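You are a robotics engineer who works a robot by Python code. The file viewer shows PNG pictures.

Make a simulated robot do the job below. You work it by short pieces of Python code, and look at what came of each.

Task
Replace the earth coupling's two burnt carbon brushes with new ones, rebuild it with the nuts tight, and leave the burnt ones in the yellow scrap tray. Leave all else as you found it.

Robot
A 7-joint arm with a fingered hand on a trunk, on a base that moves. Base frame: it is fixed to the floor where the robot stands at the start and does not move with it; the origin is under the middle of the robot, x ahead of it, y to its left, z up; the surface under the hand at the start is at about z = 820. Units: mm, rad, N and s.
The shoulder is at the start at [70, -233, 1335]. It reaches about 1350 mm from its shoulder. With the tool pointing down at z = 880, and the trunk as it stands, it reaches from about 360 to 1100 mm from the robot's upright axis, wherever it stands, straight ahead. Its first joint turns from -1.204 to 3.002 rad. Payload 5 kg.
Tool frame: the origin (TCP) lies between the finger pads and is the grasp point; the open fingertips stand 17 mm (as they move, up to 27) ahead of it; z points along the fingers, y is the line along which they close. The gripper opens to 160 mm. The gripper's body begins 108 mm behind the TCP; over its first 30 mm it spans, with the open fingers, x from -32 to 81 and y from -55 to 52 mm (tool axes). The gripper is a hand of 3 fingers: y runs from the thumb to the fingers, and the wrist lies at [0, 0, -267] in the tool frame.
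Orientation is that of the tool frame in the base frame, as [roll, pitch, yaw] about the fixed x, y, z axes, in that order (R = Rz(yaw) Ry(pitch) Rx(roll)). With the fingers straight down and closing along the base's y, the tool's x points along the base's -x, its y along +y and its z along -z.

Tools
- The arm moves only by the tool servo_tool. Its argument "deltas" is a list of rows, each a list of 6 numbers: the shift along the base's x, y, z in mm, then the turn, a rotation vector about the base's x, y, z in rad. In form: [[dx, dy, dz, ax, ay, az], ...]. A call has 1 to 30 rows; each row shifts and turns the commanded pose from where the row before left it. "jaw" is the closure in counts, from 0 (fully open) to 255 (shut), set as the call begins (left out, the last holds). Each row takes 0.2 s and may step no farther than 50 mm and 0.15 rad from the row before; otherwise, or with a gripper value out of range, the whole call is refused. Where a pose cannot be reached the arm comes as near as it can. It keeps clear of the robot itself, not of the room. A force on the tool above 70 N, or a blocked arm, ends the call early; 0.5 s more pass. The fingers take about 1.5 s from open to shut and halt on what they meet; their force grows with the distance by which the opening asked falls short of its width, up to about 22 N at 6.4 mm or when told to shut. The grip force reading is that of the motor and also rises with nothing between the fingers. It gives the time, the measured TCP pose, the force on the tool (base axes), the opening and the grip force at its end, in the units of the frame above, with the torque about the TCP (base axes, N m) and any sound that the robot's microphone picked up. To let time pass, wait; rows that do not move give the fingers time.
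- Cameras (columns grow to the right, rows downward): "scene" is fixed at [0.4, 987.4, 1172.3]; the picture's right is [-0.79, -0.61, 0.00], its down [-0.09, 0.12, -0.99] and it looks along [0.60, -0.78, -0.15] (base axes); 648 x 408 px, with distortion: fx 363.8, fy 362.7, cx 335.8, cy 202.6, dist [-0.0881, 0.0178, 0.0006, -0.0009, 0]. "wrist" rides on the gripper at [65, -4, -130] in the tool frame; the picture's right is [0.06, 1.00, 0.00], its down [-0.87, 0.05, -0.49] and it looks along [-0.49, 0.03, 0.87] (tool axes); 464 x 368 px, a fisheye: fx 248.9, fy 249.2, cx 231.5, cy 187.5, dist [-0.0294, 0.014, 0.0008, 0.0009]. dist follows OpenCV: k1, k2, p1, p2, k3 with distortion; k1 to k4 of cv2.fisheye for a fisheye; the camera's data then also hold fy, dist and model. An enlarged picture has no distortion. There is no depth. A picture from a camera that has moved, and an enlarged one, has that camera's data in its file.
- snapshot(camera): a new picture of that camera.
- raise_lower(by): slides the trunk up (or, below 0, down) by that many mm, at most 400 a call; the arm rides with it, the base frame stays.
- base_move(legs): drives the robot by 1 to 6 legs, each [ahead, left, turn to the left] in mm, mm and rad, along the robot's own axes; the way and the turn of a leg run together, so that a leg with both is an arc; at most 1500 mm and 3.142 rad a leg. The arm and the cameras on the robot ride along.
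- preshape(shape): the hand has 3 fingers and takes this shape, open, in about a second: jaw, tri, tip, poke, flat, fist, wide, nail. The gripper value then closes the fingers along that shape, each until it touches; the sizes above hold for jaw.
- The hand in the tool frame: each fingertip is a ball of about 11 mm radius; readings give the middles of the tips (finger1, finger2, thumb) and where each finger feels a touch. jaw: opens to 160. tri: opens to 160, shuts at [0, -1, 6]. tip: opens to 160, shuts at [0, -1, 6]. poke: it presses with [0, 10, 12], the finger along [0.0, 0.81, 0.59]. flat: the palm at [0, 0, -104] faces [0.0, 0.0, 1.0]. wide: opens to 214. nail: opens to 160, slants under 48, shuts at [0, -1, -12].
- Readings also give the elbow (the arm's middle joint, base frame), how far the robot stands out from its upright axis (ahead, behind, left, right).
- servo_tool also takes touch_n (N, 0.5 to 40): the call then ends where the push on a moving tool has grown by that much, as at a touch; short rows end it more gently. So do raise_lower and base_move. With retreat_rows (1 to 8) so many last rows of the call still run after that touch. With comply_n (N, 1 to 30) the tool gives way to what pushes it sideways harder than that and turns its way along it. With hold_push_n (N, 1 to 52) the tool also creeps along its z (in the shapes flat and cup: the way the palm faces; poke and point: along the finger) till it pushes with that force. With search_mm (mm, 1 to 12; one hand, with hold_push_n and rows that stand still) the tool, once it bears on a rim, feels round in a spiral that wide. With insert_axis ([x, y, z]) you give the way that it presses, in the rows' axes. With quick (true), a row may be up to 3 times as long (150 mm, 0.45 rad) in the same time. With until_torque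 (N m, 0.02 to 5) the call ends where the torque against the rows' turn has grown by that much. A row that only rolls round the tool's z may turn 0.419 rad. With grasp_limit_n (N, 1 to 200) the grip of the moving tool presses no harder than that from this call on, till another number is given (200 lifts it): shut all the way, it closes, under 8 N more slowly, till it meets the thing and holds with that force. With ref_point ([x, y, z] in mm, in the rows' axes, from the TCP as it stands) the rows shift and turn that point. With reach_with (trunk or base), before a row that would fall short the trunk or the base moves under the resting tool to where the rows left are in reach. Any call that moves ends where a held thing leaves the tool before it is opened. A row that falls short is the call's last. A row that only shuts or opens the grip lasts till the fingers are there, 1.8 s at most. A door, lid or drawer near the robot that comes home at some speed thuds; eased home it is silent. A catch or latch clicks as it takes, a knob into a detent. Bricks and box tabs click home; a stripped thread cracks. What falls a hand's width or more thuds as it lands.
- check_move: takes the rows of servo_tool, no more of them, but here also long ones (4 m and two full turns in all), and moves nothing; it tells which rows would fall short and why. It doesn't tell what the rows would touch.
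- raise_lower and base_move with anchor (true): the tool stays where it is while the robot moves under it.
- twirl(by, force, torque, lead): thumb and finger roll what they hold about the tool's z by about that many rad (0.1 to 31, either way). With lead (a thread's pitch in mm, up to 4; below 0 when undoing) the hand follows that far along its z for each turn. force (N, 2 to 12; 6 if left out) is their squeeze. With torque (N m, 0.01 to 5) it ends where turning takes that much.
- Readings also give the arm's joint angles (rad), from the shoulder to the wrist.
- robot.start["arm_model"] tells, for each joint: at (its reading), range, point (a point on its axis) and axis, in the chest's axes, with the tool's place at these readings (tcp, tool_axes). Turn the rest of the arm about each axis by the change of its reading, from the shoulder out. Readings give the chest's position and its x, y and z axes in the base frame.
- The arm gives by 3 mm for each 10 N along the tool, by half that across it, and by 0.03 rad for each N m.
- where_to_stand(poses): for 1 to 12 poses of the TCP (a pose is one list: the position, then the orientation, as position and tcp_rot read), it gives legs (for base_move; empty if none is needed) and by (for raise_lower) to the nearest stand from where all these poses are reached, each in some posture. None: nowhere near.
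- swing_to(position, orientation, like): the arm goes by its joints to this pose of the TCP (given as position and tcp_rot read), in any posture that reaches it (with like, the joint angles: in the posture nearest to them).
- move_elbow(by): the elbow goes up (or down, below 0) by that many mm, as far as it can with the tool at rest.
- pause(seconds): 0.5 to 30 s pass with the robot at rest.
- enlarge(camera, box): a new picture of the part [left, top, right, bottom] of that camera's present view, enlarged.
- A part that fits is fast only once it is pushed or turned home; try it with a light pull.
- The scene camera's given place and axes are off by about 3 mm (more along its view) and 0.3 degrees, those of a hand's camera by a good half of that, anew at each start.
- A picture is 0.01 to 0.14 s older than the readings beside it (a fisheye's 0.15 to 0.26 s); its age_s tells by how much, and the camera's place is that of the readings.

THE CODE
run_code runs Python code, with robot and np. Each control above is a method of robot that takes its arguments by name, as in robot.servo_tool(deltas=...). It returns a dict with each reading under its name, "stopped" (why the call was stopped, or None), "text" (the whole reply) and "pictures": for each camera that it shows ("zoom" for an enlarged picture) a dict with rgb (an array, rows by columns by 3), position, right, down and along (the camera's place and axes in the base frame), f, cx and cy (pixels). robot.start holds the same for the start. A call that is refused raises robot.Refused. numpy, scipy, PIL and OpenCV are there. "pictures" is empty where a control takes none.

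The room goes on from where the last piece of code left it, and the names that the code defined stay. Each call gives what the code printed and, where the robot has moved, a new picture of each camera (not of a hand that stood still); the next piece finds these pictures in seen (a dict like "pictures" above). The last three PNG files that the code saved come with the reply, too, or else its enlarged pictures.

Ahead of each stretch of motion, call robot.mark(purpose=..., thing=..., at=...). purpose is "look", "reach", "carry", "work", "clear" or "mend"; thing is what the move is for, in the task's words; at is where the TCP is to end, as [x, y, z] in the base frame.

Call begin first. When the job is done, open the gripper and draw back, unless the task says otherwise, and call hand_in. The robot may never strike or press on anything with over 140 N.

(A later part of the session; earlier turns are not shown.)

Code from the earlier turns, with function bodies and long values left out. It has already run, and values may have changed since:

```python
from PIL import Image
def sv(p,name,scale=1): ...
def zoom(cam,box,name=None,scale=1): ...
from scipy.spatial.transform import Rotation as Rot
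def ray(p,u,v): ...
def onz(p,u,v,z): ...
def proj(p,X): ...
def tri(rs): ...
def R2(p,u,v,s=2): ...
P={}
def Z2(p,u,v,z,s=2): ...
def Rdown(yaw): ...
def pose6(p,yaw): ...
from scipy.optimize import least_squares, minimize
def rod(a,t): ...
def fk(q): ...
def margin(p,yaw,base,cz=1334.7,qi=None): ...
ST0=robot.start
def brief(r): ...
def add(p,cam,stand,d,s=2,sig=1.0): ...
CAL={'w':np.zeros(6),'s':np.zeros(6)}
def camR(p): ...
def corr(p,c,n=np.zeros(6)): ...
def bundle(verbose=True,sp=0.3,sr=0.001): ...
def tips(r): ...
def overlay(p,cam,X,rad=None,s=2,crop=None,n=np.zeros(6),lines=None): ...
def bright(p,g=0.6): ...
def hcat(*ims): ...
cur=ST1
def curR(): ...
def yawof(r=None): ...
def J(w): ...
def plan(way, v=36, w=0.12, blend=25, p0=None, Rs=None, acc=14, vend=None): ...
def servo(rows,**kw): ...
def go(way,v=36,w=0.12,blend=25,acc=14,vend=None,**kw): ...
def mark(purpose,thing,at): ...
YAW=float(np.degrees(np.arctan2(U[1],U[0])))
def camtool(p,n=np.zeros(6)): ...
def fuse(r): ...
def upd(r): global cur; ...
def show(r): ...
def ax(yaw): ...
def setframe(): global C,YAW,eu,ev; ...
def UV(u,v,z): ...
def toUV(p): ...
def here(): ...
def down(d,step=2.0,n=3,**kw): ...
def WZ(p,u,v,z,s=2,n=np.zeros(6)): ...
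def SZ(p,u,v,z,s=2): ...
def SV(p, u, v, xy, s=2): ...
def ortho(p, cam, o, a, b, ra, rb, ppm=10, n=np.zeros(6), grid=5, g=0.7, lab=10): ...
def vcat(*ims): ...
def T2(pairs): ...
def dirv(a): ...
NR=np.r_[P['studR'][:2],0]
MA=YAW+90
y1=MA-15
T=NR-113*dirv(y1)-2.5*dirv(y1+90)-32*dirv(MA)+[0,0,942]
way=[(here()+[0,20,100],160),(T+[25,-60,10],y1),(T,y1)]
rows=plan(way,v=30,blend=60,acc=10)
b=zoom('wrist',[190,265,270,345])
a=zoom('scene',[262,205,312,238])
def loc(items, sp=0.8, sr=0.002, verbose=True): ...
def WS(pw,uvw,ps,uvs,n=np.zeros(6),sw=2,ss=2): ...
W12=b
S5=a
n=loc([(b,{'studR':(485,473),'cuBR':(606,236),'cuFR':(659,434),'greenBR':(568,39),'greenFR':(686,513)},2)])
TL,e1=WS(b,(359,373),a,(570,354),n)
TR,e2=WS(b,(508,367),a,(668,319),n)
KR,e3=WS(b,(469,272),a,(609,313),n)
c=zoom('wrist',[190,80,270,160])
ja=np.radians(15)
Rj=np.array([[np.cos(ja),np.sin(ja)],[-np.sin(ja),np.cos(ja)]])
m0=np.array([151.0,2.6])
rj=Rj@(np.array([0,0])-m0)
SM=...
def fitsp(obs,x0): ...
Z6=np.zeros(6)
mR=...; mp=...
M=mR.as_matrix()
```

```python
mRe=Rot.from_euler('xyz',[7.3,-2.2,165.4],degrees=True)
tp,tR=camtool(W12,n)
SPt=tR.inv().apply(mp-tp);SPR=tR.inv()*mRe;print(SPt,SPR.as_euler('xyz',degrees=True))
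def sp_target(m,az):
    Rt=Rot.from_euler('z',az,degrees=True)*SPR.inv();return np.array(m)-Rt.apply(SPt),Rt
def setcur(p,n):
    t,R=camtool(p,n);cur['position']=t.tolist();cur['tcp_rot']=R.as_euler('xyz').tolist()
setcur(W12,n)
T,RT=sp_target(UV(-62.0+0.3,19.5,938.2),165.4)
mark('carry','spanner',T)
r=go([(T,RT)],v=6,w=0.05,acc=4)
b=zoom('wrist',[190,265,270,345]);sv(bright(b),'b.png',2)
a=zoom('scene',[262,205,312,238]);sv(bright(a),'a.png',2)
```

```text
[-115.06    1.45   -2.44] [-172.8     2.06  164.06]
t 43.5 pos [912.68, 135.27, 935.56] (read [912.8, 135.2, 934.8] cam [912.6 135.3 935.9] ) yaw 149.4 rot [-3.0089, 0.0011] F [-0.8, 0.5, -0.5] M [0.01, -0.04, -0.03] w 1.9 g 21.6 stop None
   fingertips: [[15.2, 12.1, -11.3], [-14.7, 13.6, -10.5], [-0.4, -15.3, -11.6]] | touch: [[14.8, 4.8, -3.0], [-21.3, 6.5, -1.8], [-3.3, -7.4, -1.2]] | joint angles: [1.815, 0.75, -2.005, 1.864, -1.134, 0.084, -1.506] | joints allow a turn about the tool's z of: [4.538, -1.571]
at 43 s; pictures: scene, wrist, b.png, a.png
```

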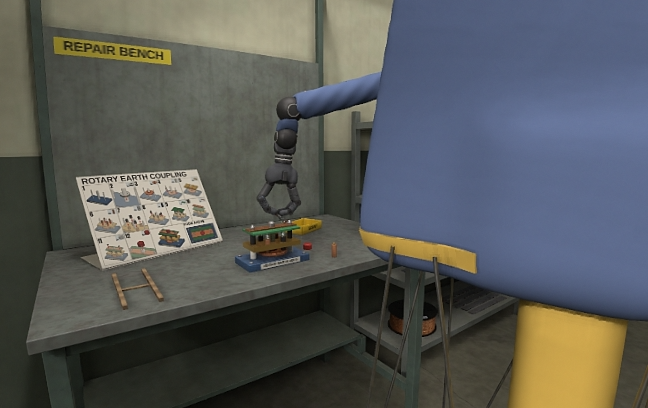

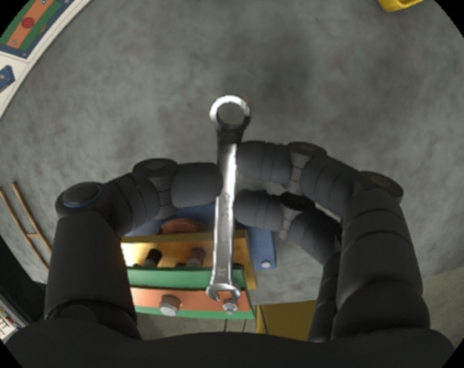

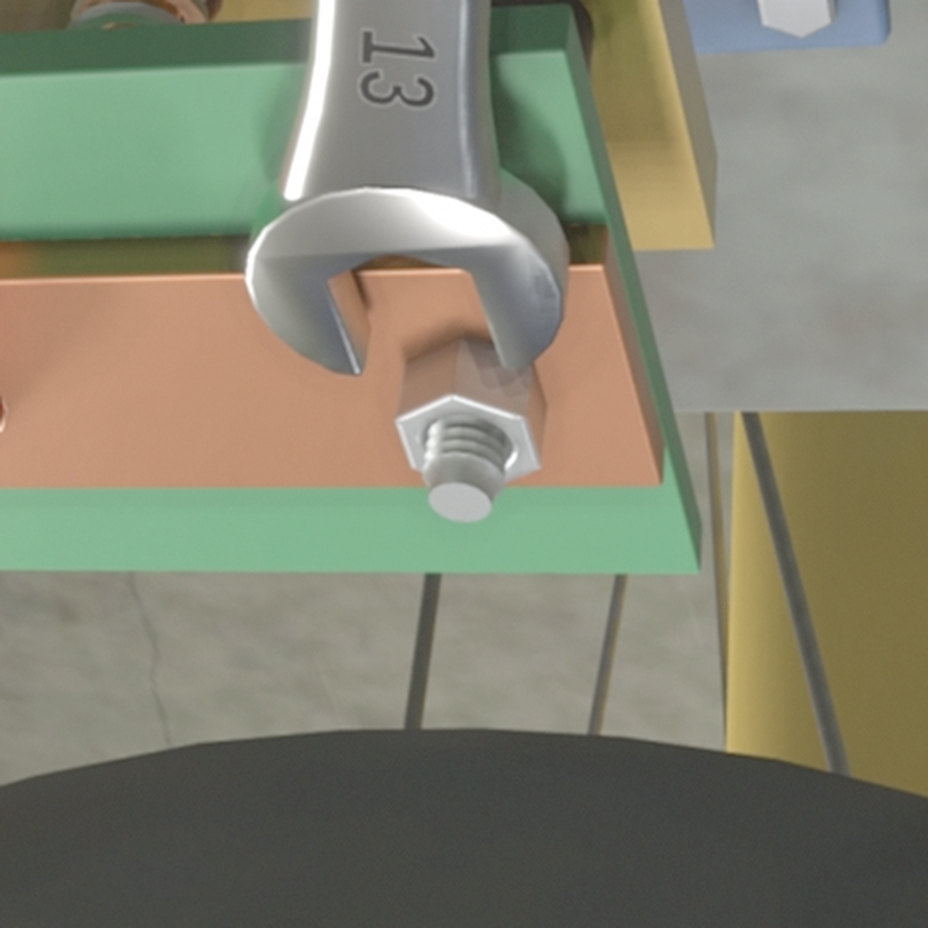

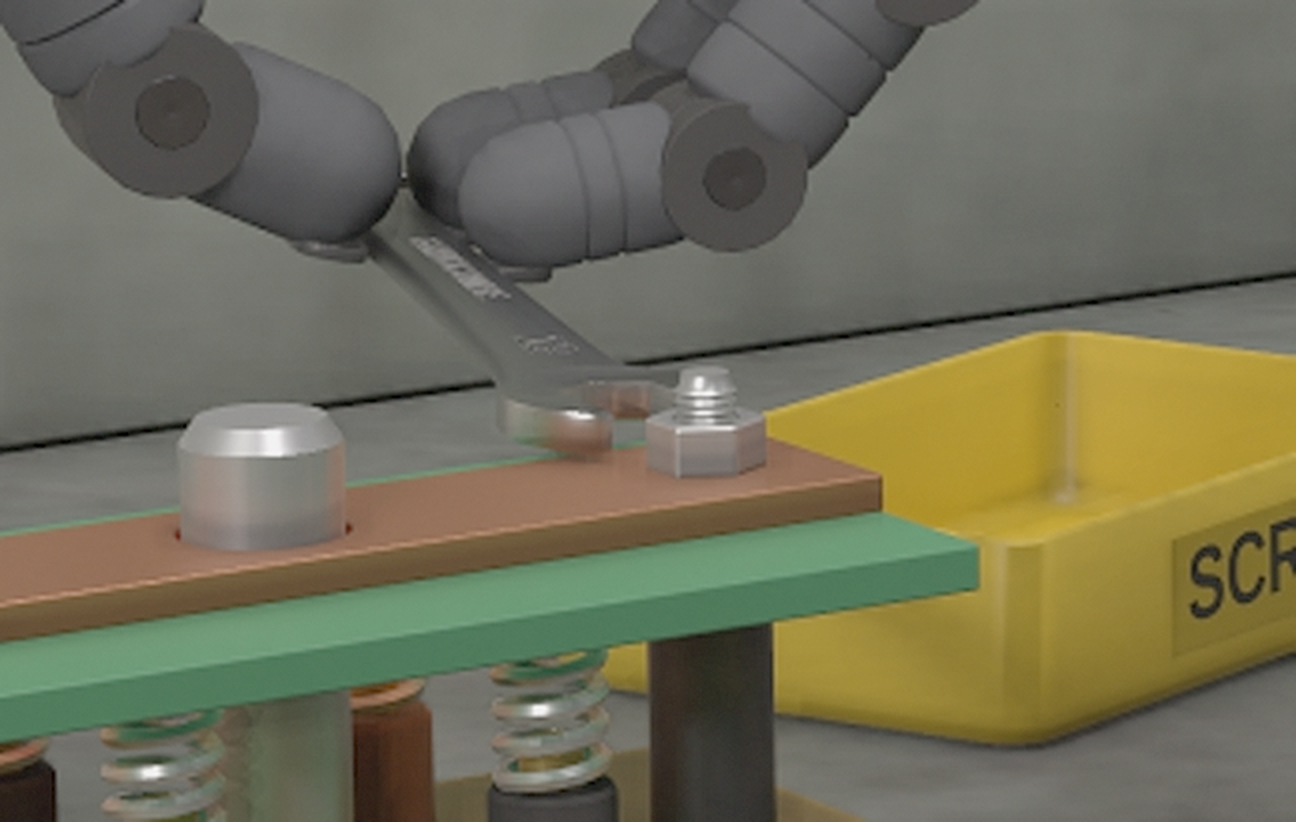

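```python
n=loc([(b,{'studR':(461,502),'cuBR':(604,264),'cuFR':(662,485),'greenBR':(568,50),'greenFR':(700,573)},2)])
TL,e1=WS(b,(359,373),a,(612,418),n);print(toUV(TL),e1)
tp,tR=camtool(b,n);print(toUV(tp+tR.apply(SPt)),(tR*SPR).as_euler('xyz',degrees=True))
ortho(b,'w',NR+[0,0,938.4],-ev,-eu,(-40,15),(-20,20),20,n).save('a.png')
```

```text
loc [-0.34  0.85 -0.33  0.08 -0.67 -0.38] res [ 0.6 -1.4 -0.2  1.2 -0.  -0.3 -0.5  0.6 -0.  -0.1]
[-53.12   9.2  937.64] [0.28, 0.28]
[-60.14  19.83 937.81] [ -0.12   0.01 165.46]
at 43 s; pictures: a.png
```

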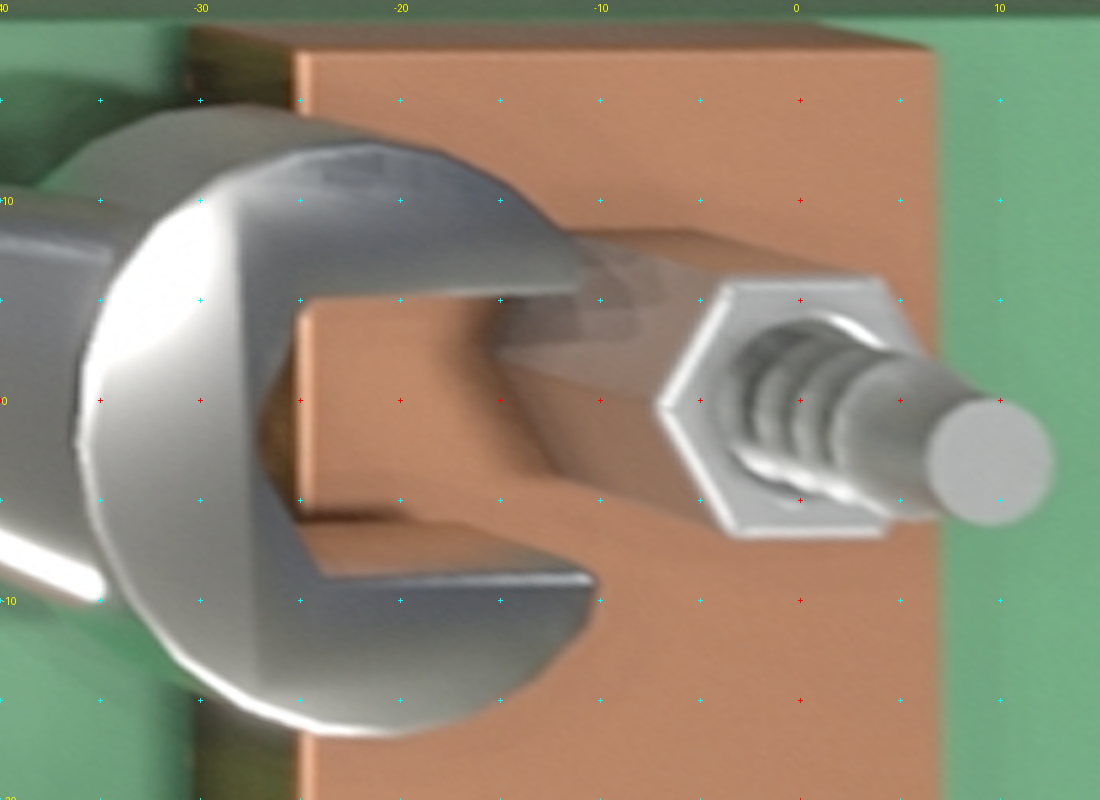

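```python
def row(d,rv=(0,0,0)): return [*map(float,d),*map(float,rv)]
mark('work','right nut',here()-19*ev-1.6*eu)
rows=[row(-1.6*eu-2*ev,(0,0,-0.005))]+[row(-2.5*ev)]*6+[row(-1.2*ev)]*2
r=servo(rows,touch_n=4)
b=zoom('wrist',[190,265,270,345]);sv(bright(b),'b.png',1.5)
a=zoom('scene',[262,205,312,238]);sv(bright(a),'a.png',2)
```

```text
t 44.9 pos [907.11, 135.69, 936.44] (read [906.9, 135.5, 936.6] cam [907.2 135.8 936.4] ) yaw 149.2 rot [-3.0096, 0.0019] F [-0.9, 1.1, -1.0] M [-0.04, -0.03, -0.02] w 2.0 g 22.2 stop stopped in row 5: the force on the tool changed by as much as was asked; the commanded pose now lies on the row's line, as far along as the tool got
   fingertips: [[15.1, 12.8, -11.1], [-14.7, 13.6, -10.5], [-0.6, -13.5, -11.3]] | touch: [[15.9, 6.3, -3.0], [-20.9, 6.1, -1.8], [-2.6, -6.9, -1.3]] | joint angles: [1.817, 0.757, -2.002, 1.878, -1.138, 0.079, -1.497] | joints allow a turn about the tool's z of: [4.538, -1.571] | stopped in row 5: the force on the tool changed by as much as was asked; the commanded pose now lies on the row's line, as far along as the tool got
at 45 s; pictures: scene, wrist, b.png, a.png
```

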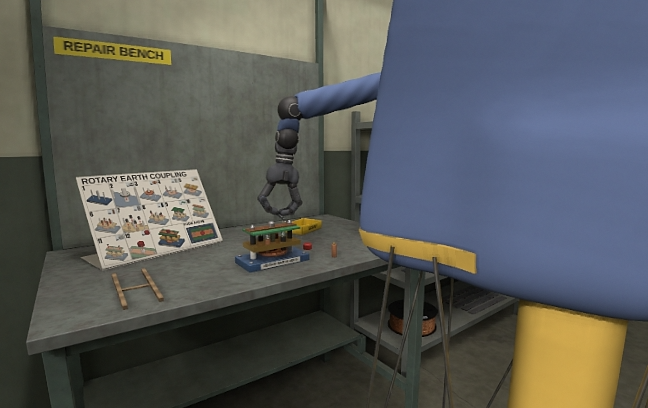

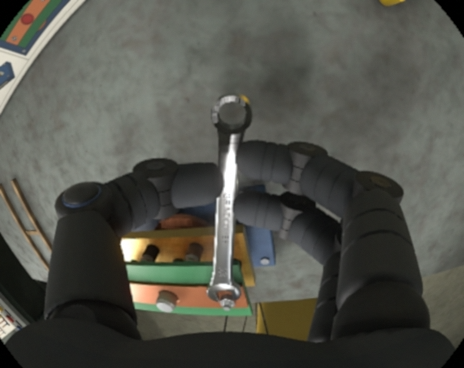

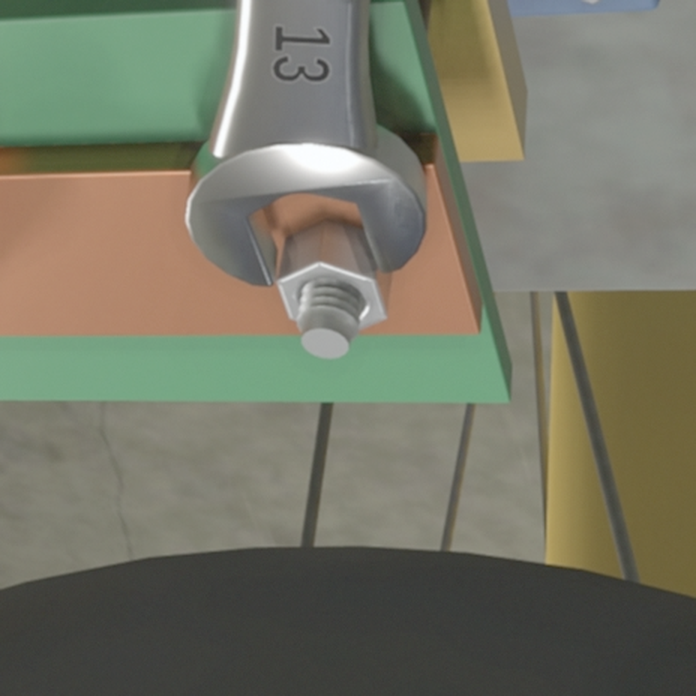

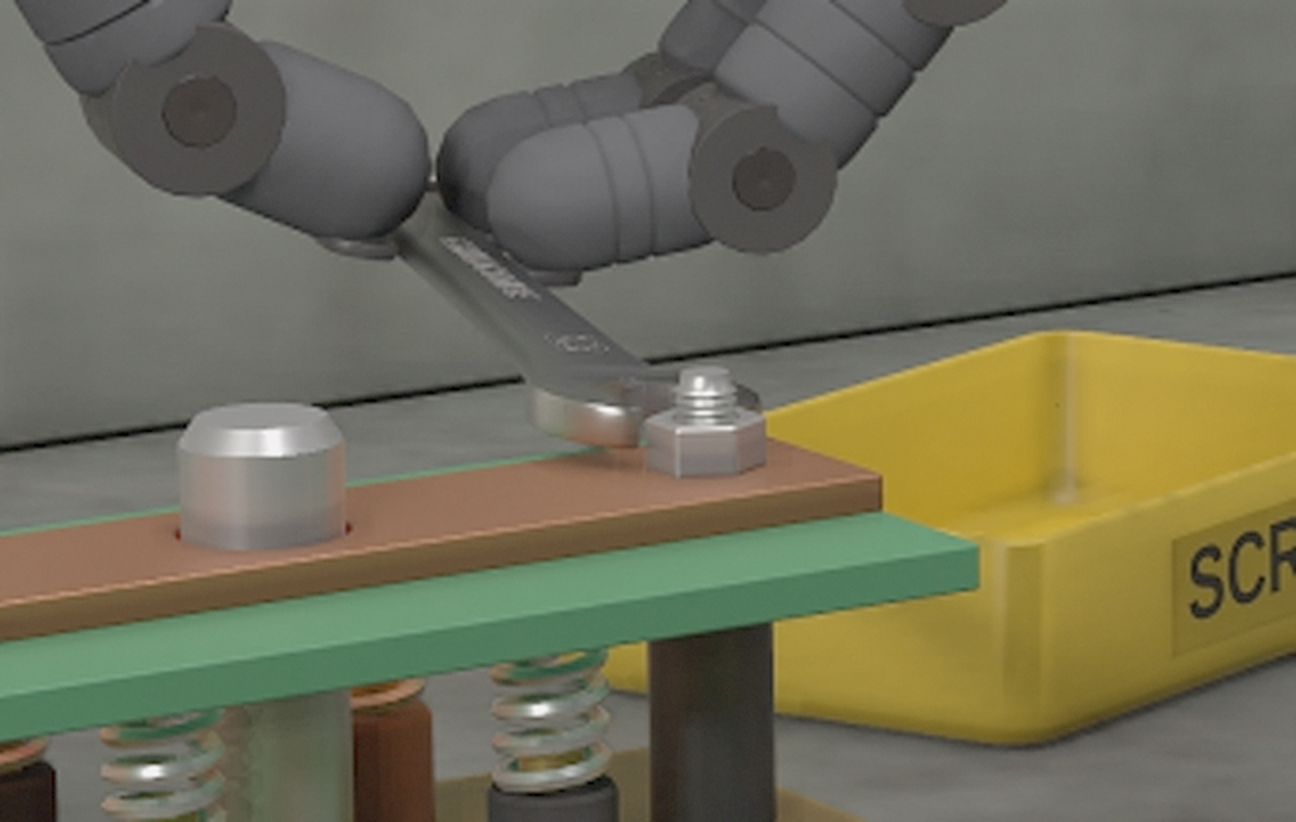

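```python
n=loc([(b,{'studR':(324,343),'cuBR':(434,164),'cuFR':(479,332),'greenFR':(511,402)},1.5)])
TL,e1=WS(b,(269,285),a,(640,412),n,sw=1.5);print(toUV(TL),e1)
tp,tR=camtool(b,n);print(toUV(tp+tR.apply(SPt)),(tR*SPR).as_euler('xyz',degrees=True))
ortho(b,'w',NR+[0,0,938.4],-ev,-eu,(-40,15),(-20,20),20,n).save('a.png')
c2=zoom('wrist',[190,80,270,160]);hcat(Image.fromarray(bright(c)['rgb']),Image.fromarray(bright(c2)['rgb'])).save('c.png')
```

```text
loc [-0.75  0.04 -0.23 -0.12 -0.13  0.01] res [ 1.6 -0.8 -0.7  1.1  0.2  0.3 -0.9 -0.5]
[-54.61   4.04 939.15] [0.02, 0.02]
[-61.69  14.33 938.46] [ -0.09  -0.02 165.26]
at 45 s; pictures: a.png, c.png
```

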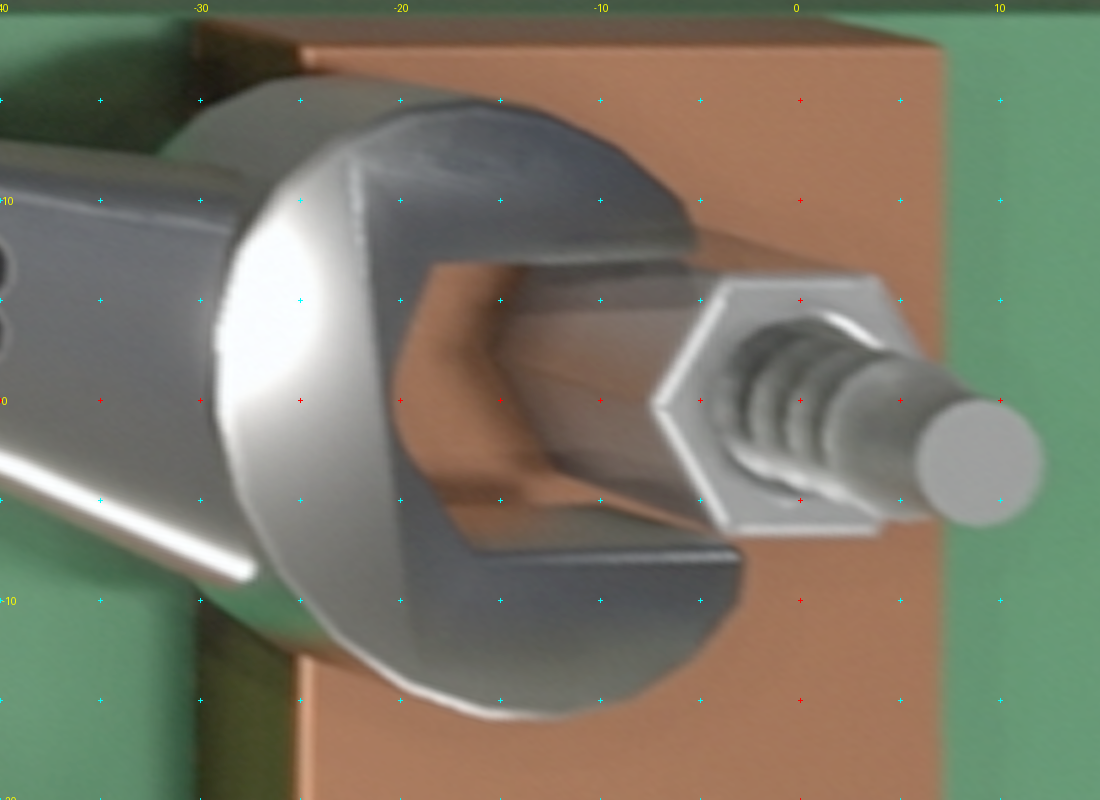

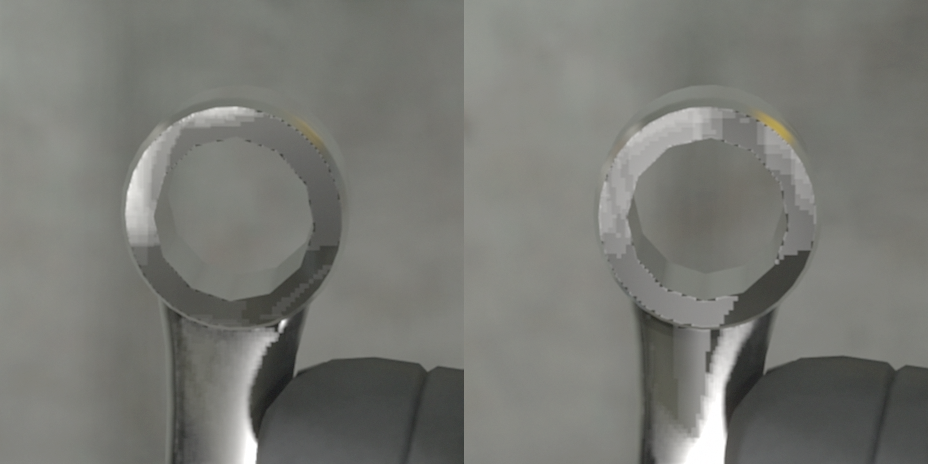

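```python
b2=zoom('wrist',[205,280,250,318]);sv(bright(b2),'b.png',2)
a2=zoom('scene',[276,214,296,227]);sv(bright(a2),'a.png',2)
print(b2['f'],a2['f'])
```

```text
1730.9 5107.0
at 45 s; pictures: b.png, a.png
```

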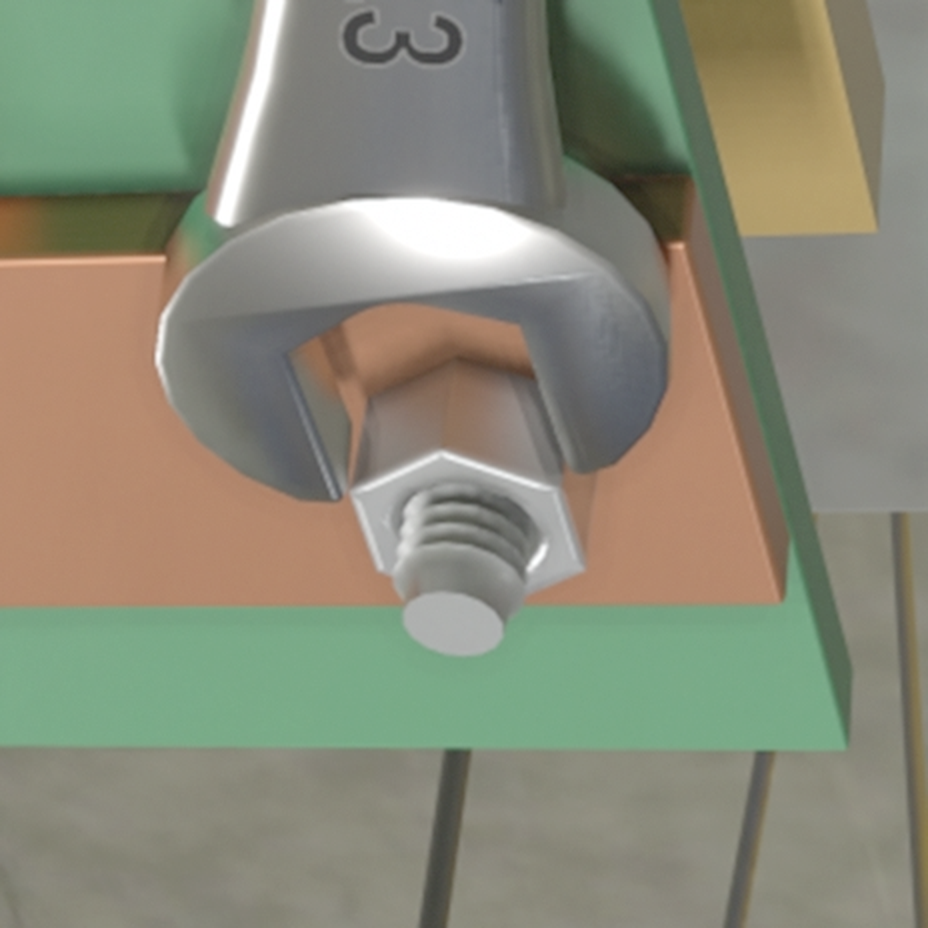

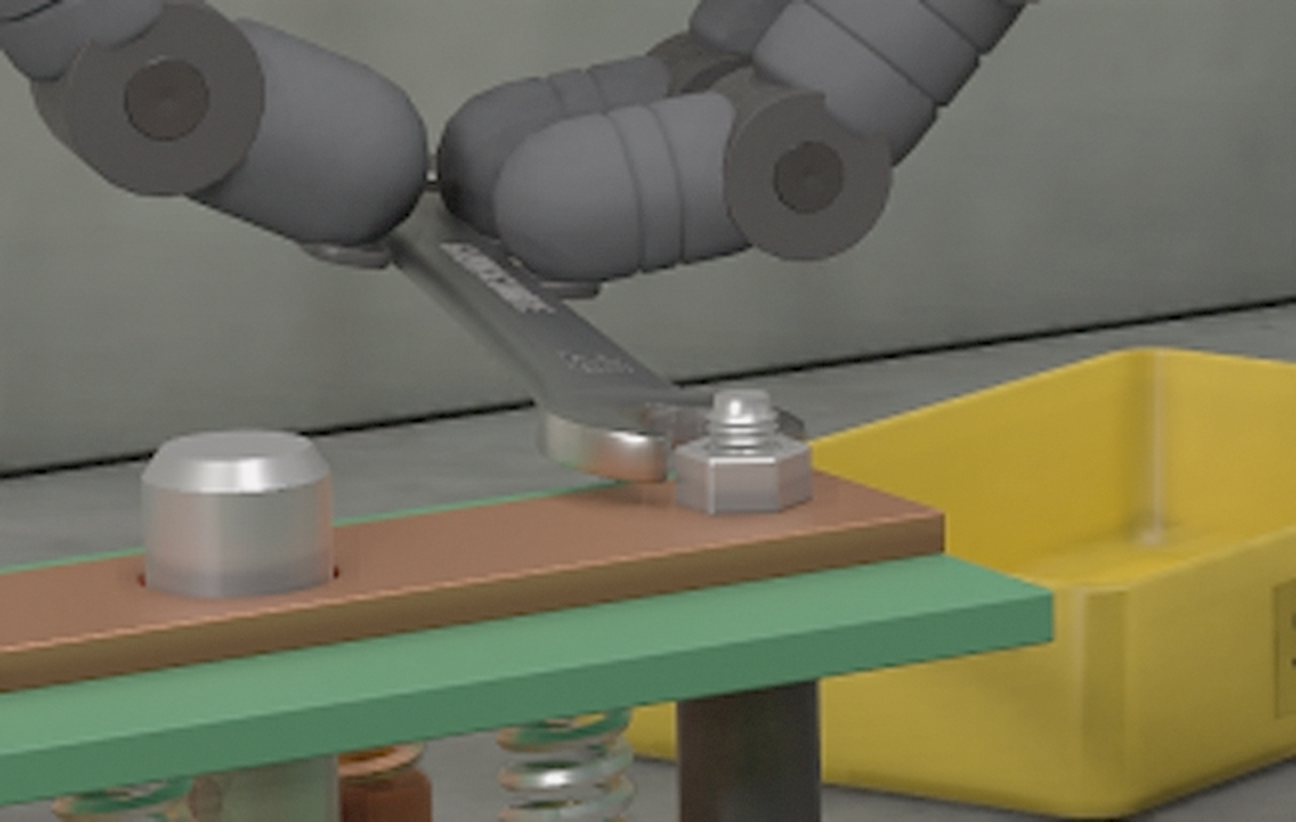

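```python
setcur(b,n);tp,tR=camtool(b,n)
mp=UV(-62.0+0.3,14.2,938.35);mRe=Rot.from_euler('xyz',[-6.3,-0.3,165.0],degrees=True)
SPt=tR.inv().apply(mp-tp);SPR=tR.inv()*mRe;print(SPt,SPR.as_euler('xyz',degrees=True))
T,RT=sp_target(UV(-62.0+0.2,15.0,937.9),164.6)
r=go([(T,RT)],v=3,w=0.04,acc=3)
def look_nut(N,box=(205,280,250,318),az=None):
    global b2,a2
    b2=zoom('wrist',box)
    u,v=proj(corr(seen['scene'] if 'scene' in seen else ST0['pictures']['scene'],CAL['s']),N+[0,0,938])[0]
    a2=zoom('scene',[u-25,v-16,u+25,v+16]);sv(bright(a2),'a.png',2)
    az=YAW+90 if az is None else az
    ortho(b2,'w',N+[0,0,938.4],dirv(az),dirv(az+90),(-35,15),(-18,18),22).save('b.png')
look_nut(NR)
```

```text
[-115.19    1.5    -2.34] [-179.      2.31  164.35]
t 45.7 pos [908.67, 134.03, 939.51] (read [907.6, 134.2, 938.8] cam [909.1 134.  939.8] ) yaw 148.7 rot [-3.112, -0.0363] F [-0.2, -0.8, -0.4] M [-0.07, -0.04, -0.01] w 1.9 g 22.1 stop None
   fingertips: [[15.5, 13.5, -9.8], [-14.7, 13.6, -10.5], [0.0, -14.4, -12.8]] | touch: [[16.5, 6.2, -3.4], [-19.9, 5.7, -0.4], [-0.7, -6.9, -0.5]] | joint angles: [1.836, 0.688, -2.021, 1.859, -1.222, 0.073, -1.452] | joints allow a turn about the tool's z of: [4.538, -1.571]
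at 46 s; pictures: scene, wrist, a.png, b.png
```

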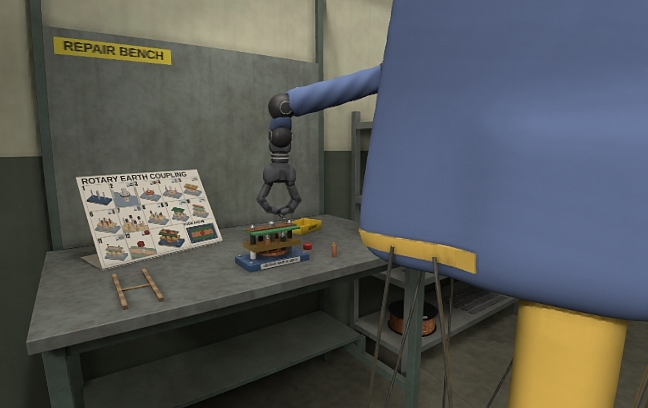

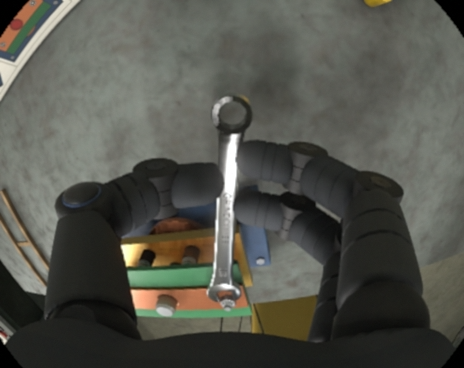

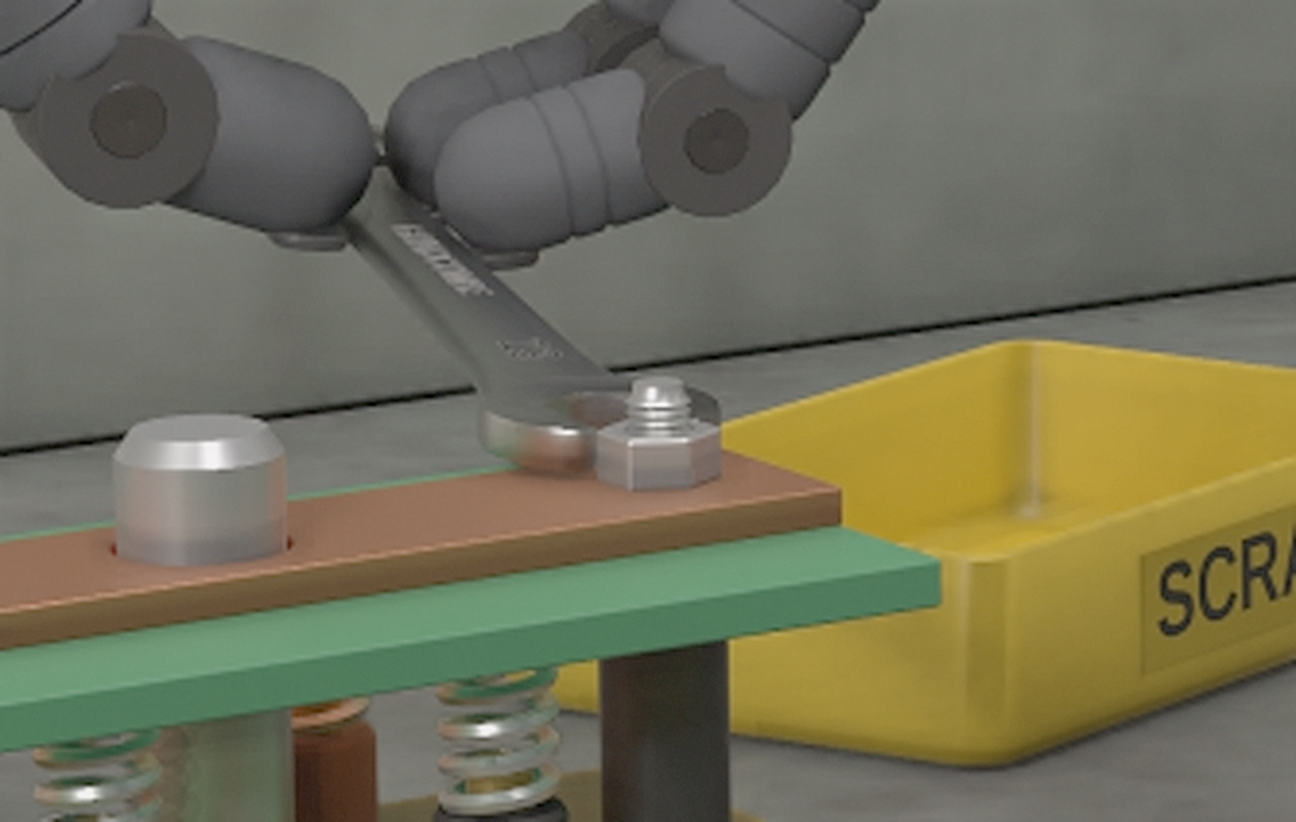

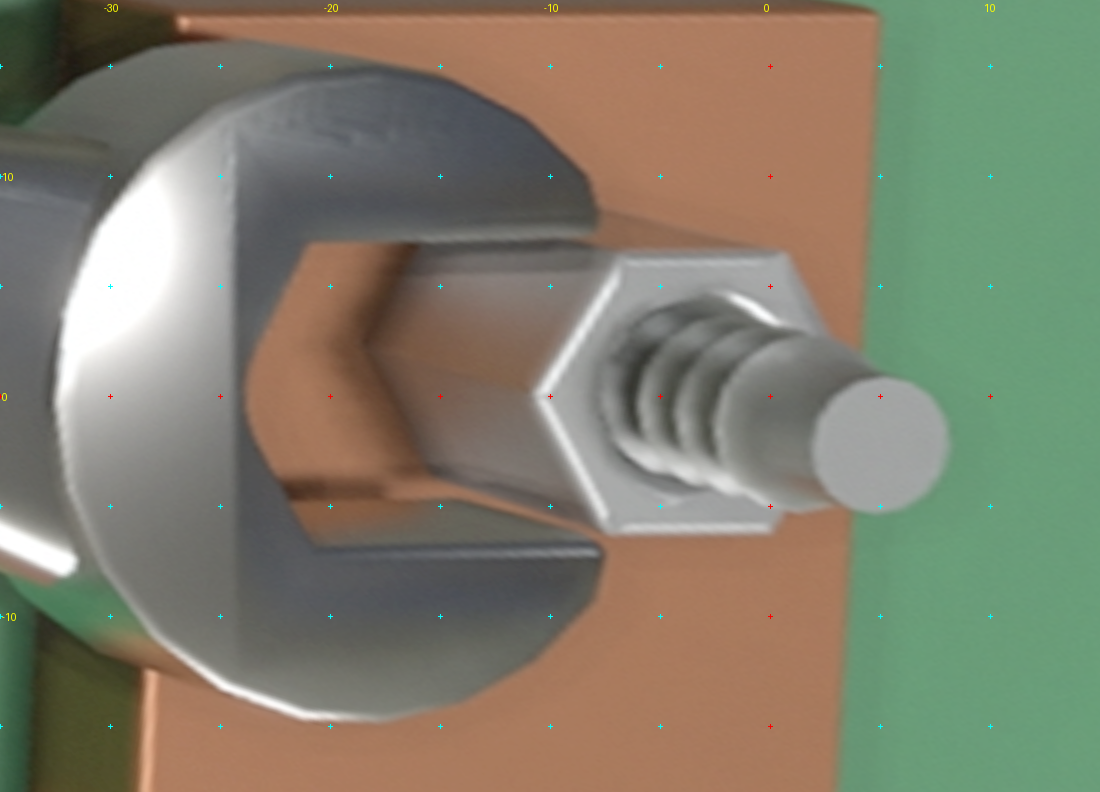

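```python
mark('work','right nut',here()-14*ev)
r=servo([row(-1.5*ev)]*4+[row(-2.0*ev)]*4,touch_n=6)
look_nut(NR)
```

```text
t 47.6 pos [893.73, 138.05, 939.46] (read [895.2, 137.0, 939.2] cam [893.1 138.5 939.6] ) yaw 148.6 rot [-3.1137, -0.0377] F [0.5, 0.5, -0.1] M [0.02, -0.04, -0.09] w 1.9 g 21.8 stop None
   fingertips: [[15.5, 13.5, -9.8], [-14.7, 13.6, -10.5], [0.0, -14.4, -12.8]] | touch: [[17.4, 6.3, -3.3], [-19.5, 5.4, -0.6], [-4.2, -7.6, -1.8]] | joint angles: [1.836, 0.693, -2.018, 1.894, -1.227, 0.061, -1.421] | joints allow a turn about the tool's z of: [4.363, -1.571]
at 48 s; pictures: scene, wrist, a.png, b.png
```

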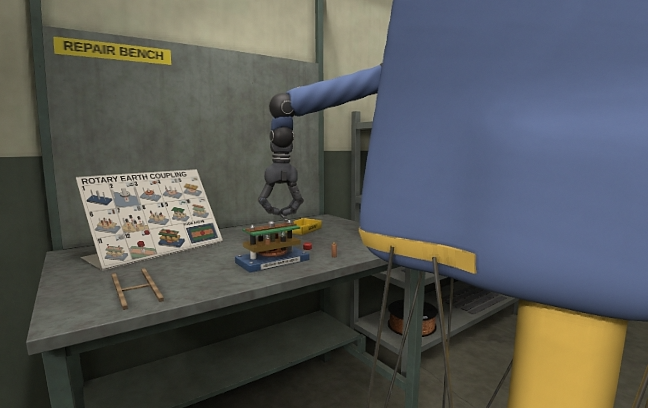

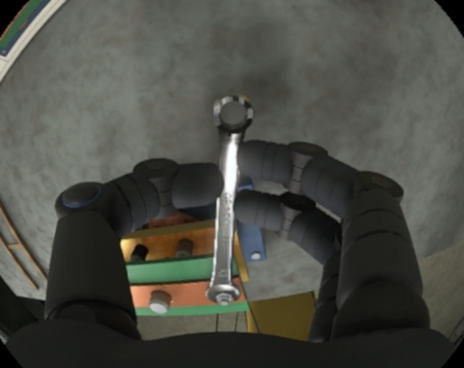

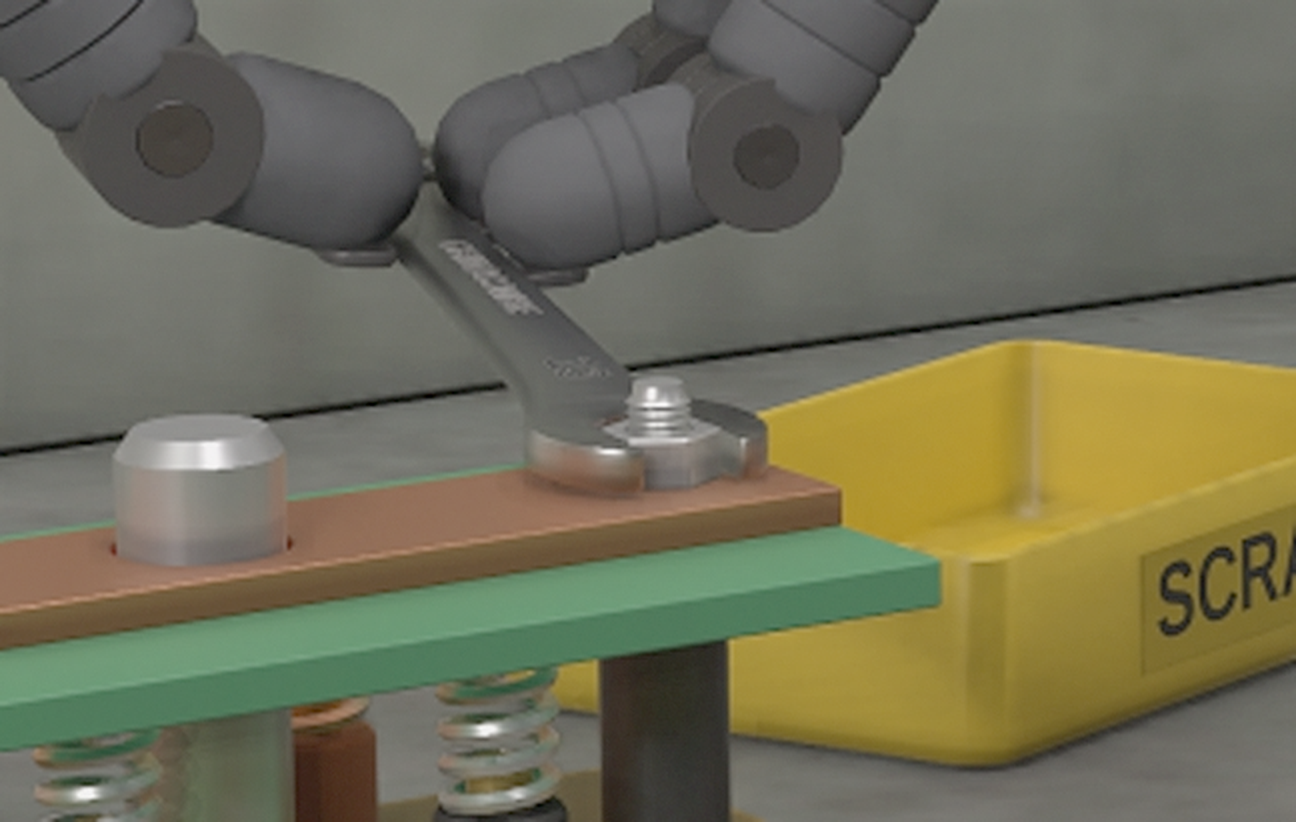

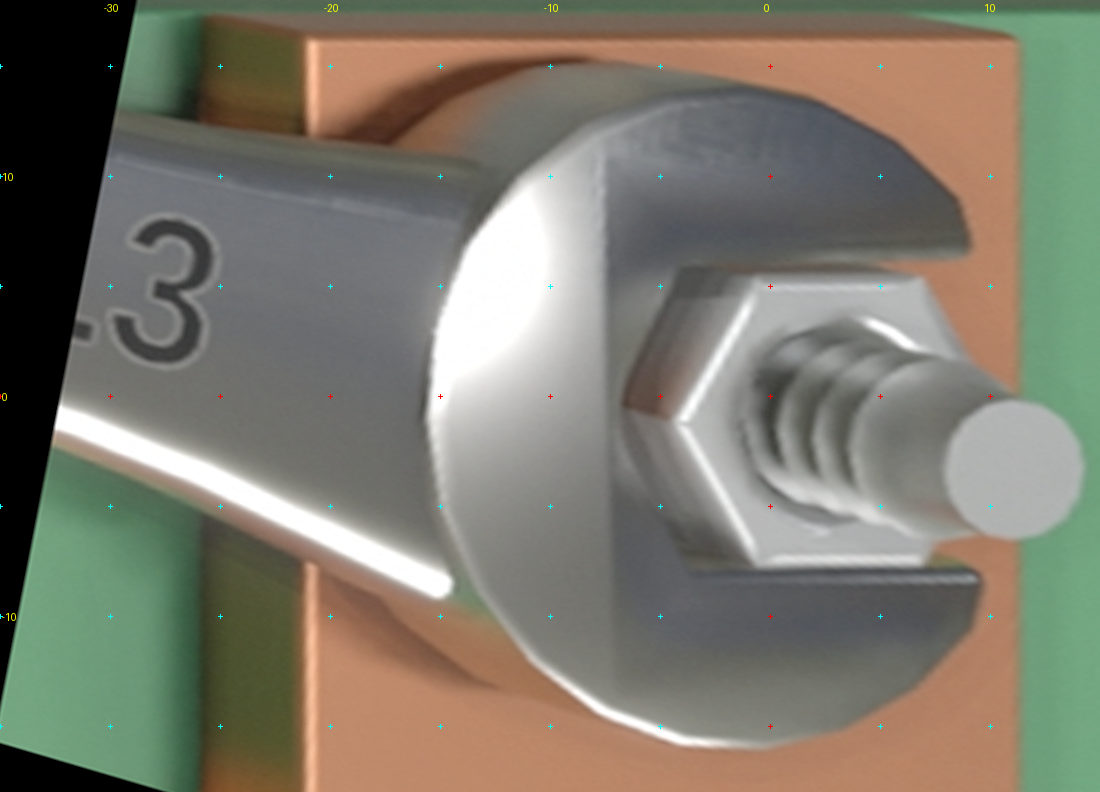

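```python
def swing(N,ang,step=0.03,first=None,**kw):
    k=int(np.ceil(abs(ang)/step));ref=np.r_[(N-here())[:2],0]
    rows=[row((0,0,0),(0,0,ang/k)) for i in range(k)]
    if first is not None: rows[0][:3]=list(map(float,first))
    r=servo(rows,ref_point=[float(x) for x in ref],**kw)
    F=np.array(r['contact_force']);a=here()-N;print('torque on tool about the nut %.2f'%((a[0]*F[1]-a[1]*F[0])/1000+r['moment'][2]))
    return r
def arc_end(N,ang): return N+Rot.from_euler('z',ang).apply(here()-N)
mark('work','right nut',arc_end(NR,0.6))
r=swing(NR,0.21,0.03,first=-1.0*ev,touch_n=9)
look_nut(NR)
```

```text
t 49.4 pos [903.41, 161.54, 939.08] (read [903.3, 161.9, 939.3] cam [903.5 161.4 939. ] ) yaw 161.1 rot [-3.1167, -0.0404] F [5.0, -1.2, -0.9] M [-0.04, -0.04, -0.05] w 1.9 g 21.6 stop None
   fingertips: [[15.5, 13.5, -9.8], [-14.7, 13.6, -10.5], [0.0, -14.4, -12.8]] | touch: [[16.2, 6.7, -2.4], [-18.6, 5.4, -1.2], [-3.0, -6.8, -0.4]] | joint angles: [1.836, 0.649, -2.019, 1.868, -1.213, 0.077, -1.62] | joints allow a turn about the tool's z of: [4.538, -1.396]
torque on tool about the nut -0.01
at 49 s; pictures: scene, wrist, a.png, b.png
```

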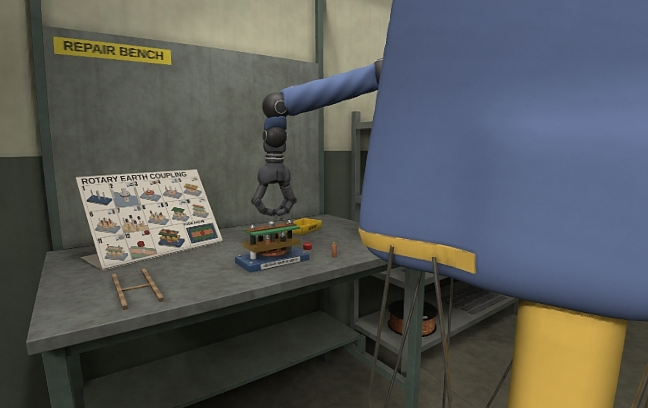

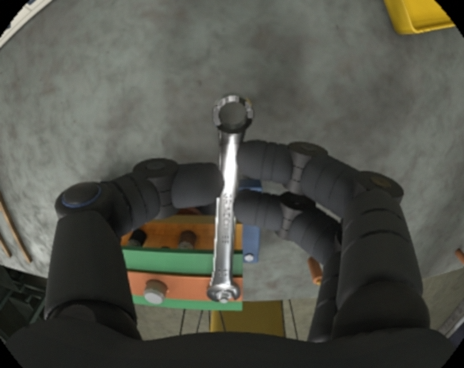

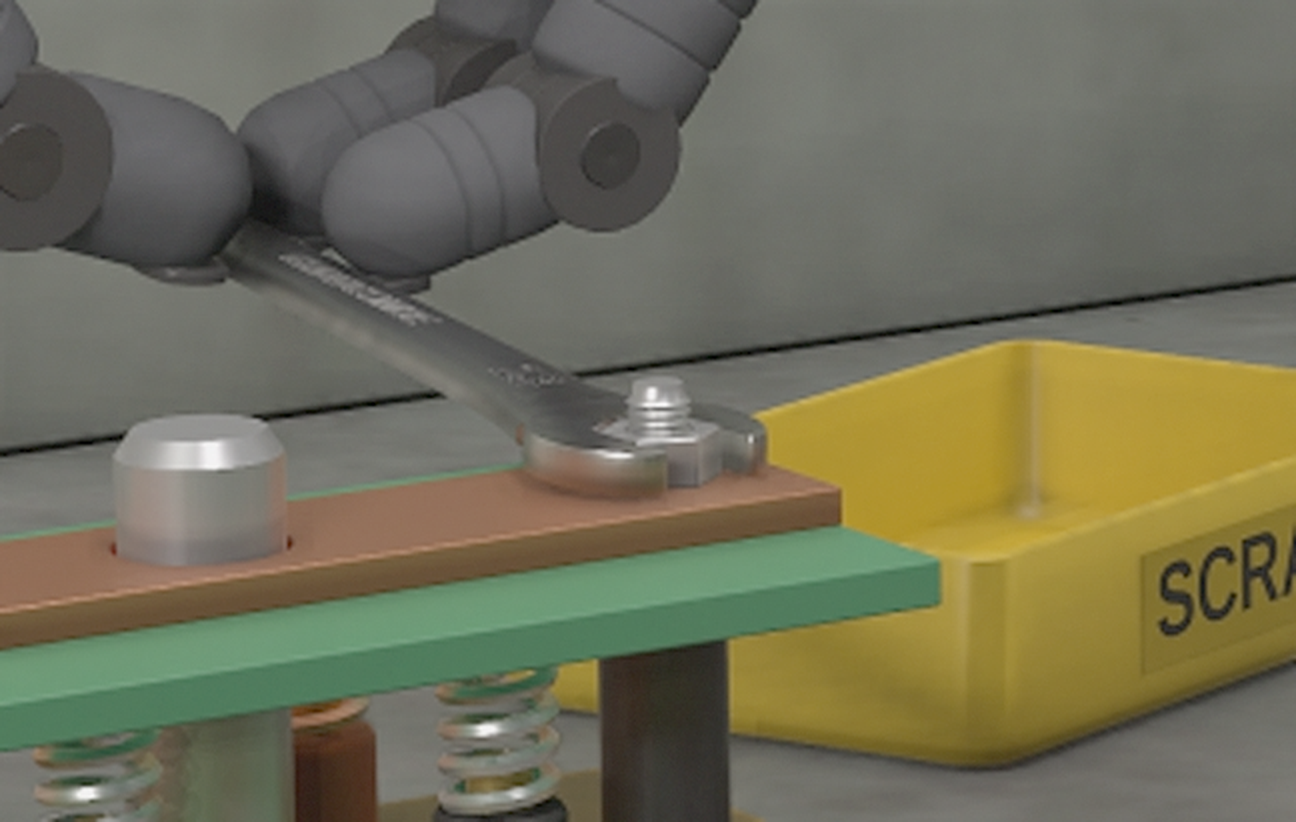

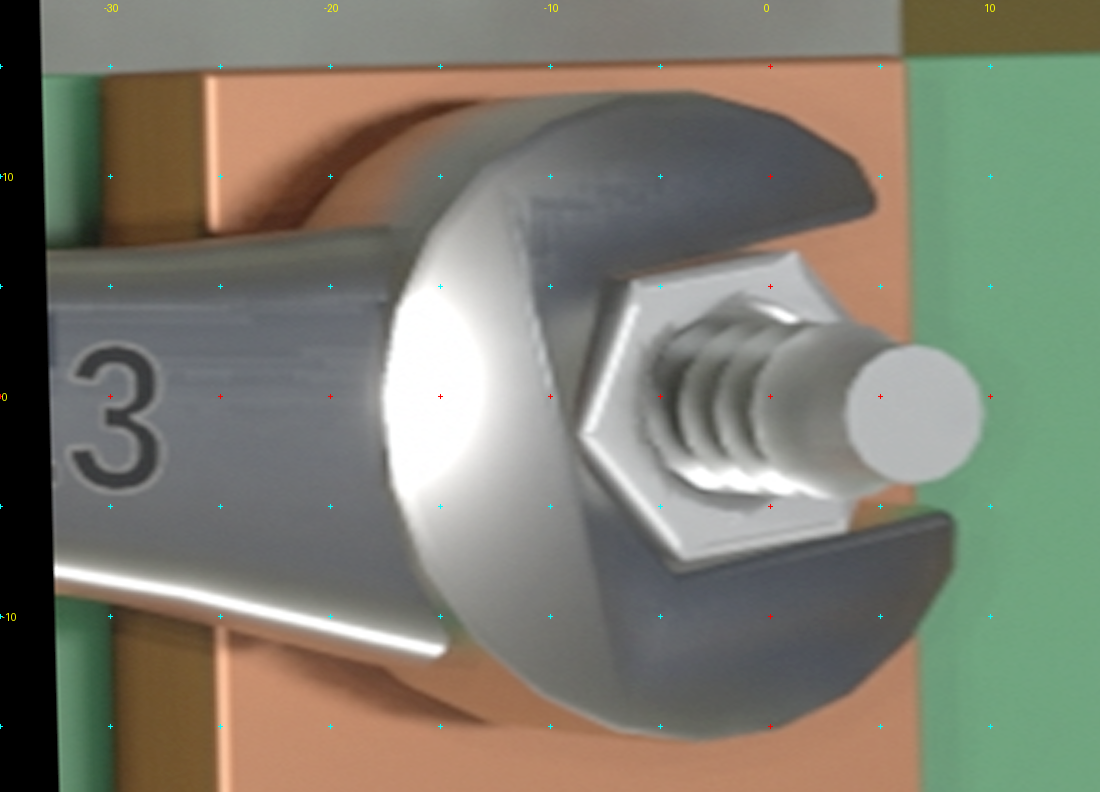

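```python
rad=here()-NR;rad[2]=0;rad/=np.linalg.norm(rad)
r=swing(NR,0.36,0.045,first=0.7*rad,touch_n=4)
r0=upd(robot.pause(seconds=0.5)) if False else None
look_nut(NR)
```

```text
t 51.8 pos [908.65, 198.27, 939.42] (read [909.1, 197.2, 939.4] cam [908.5 198.7 939.4] ) yaw 179.6 rot [-3.1178, -0.0364] F [1.9, -0.2, -0.5] M [0.0, 0.03, 0.05] w 2.7 g 21.6 stop stopped in row 8: the force on the tool changed by as much as was asked; the commanded pose now lies on the row's line, as far along as the tool got
   fingertips: [[15.6, 12.6, -11.1], [-15.1, 13.5, -10.9], [0.0, -14.4, -12.8]] | touch: [[16.3, 6.9, -2.7], [-19.0, 7.1, -1.8], [-2.0, -6.1, -2.6]] | joint angles: [1.843, 0.588, -2.032, 1.845, -1.182, 0.105, -1.906] | joints allow a turn about the tool's z of: [4.887, -1.222] | stopped in row 8: the force on the tool changed by as much as was asked; the commanded pose now lies on the row's line, as far along as the tool got
torque on tool about the nut 0.02
at 52 s; pictures: scene, wrist, a.png, b.png
```

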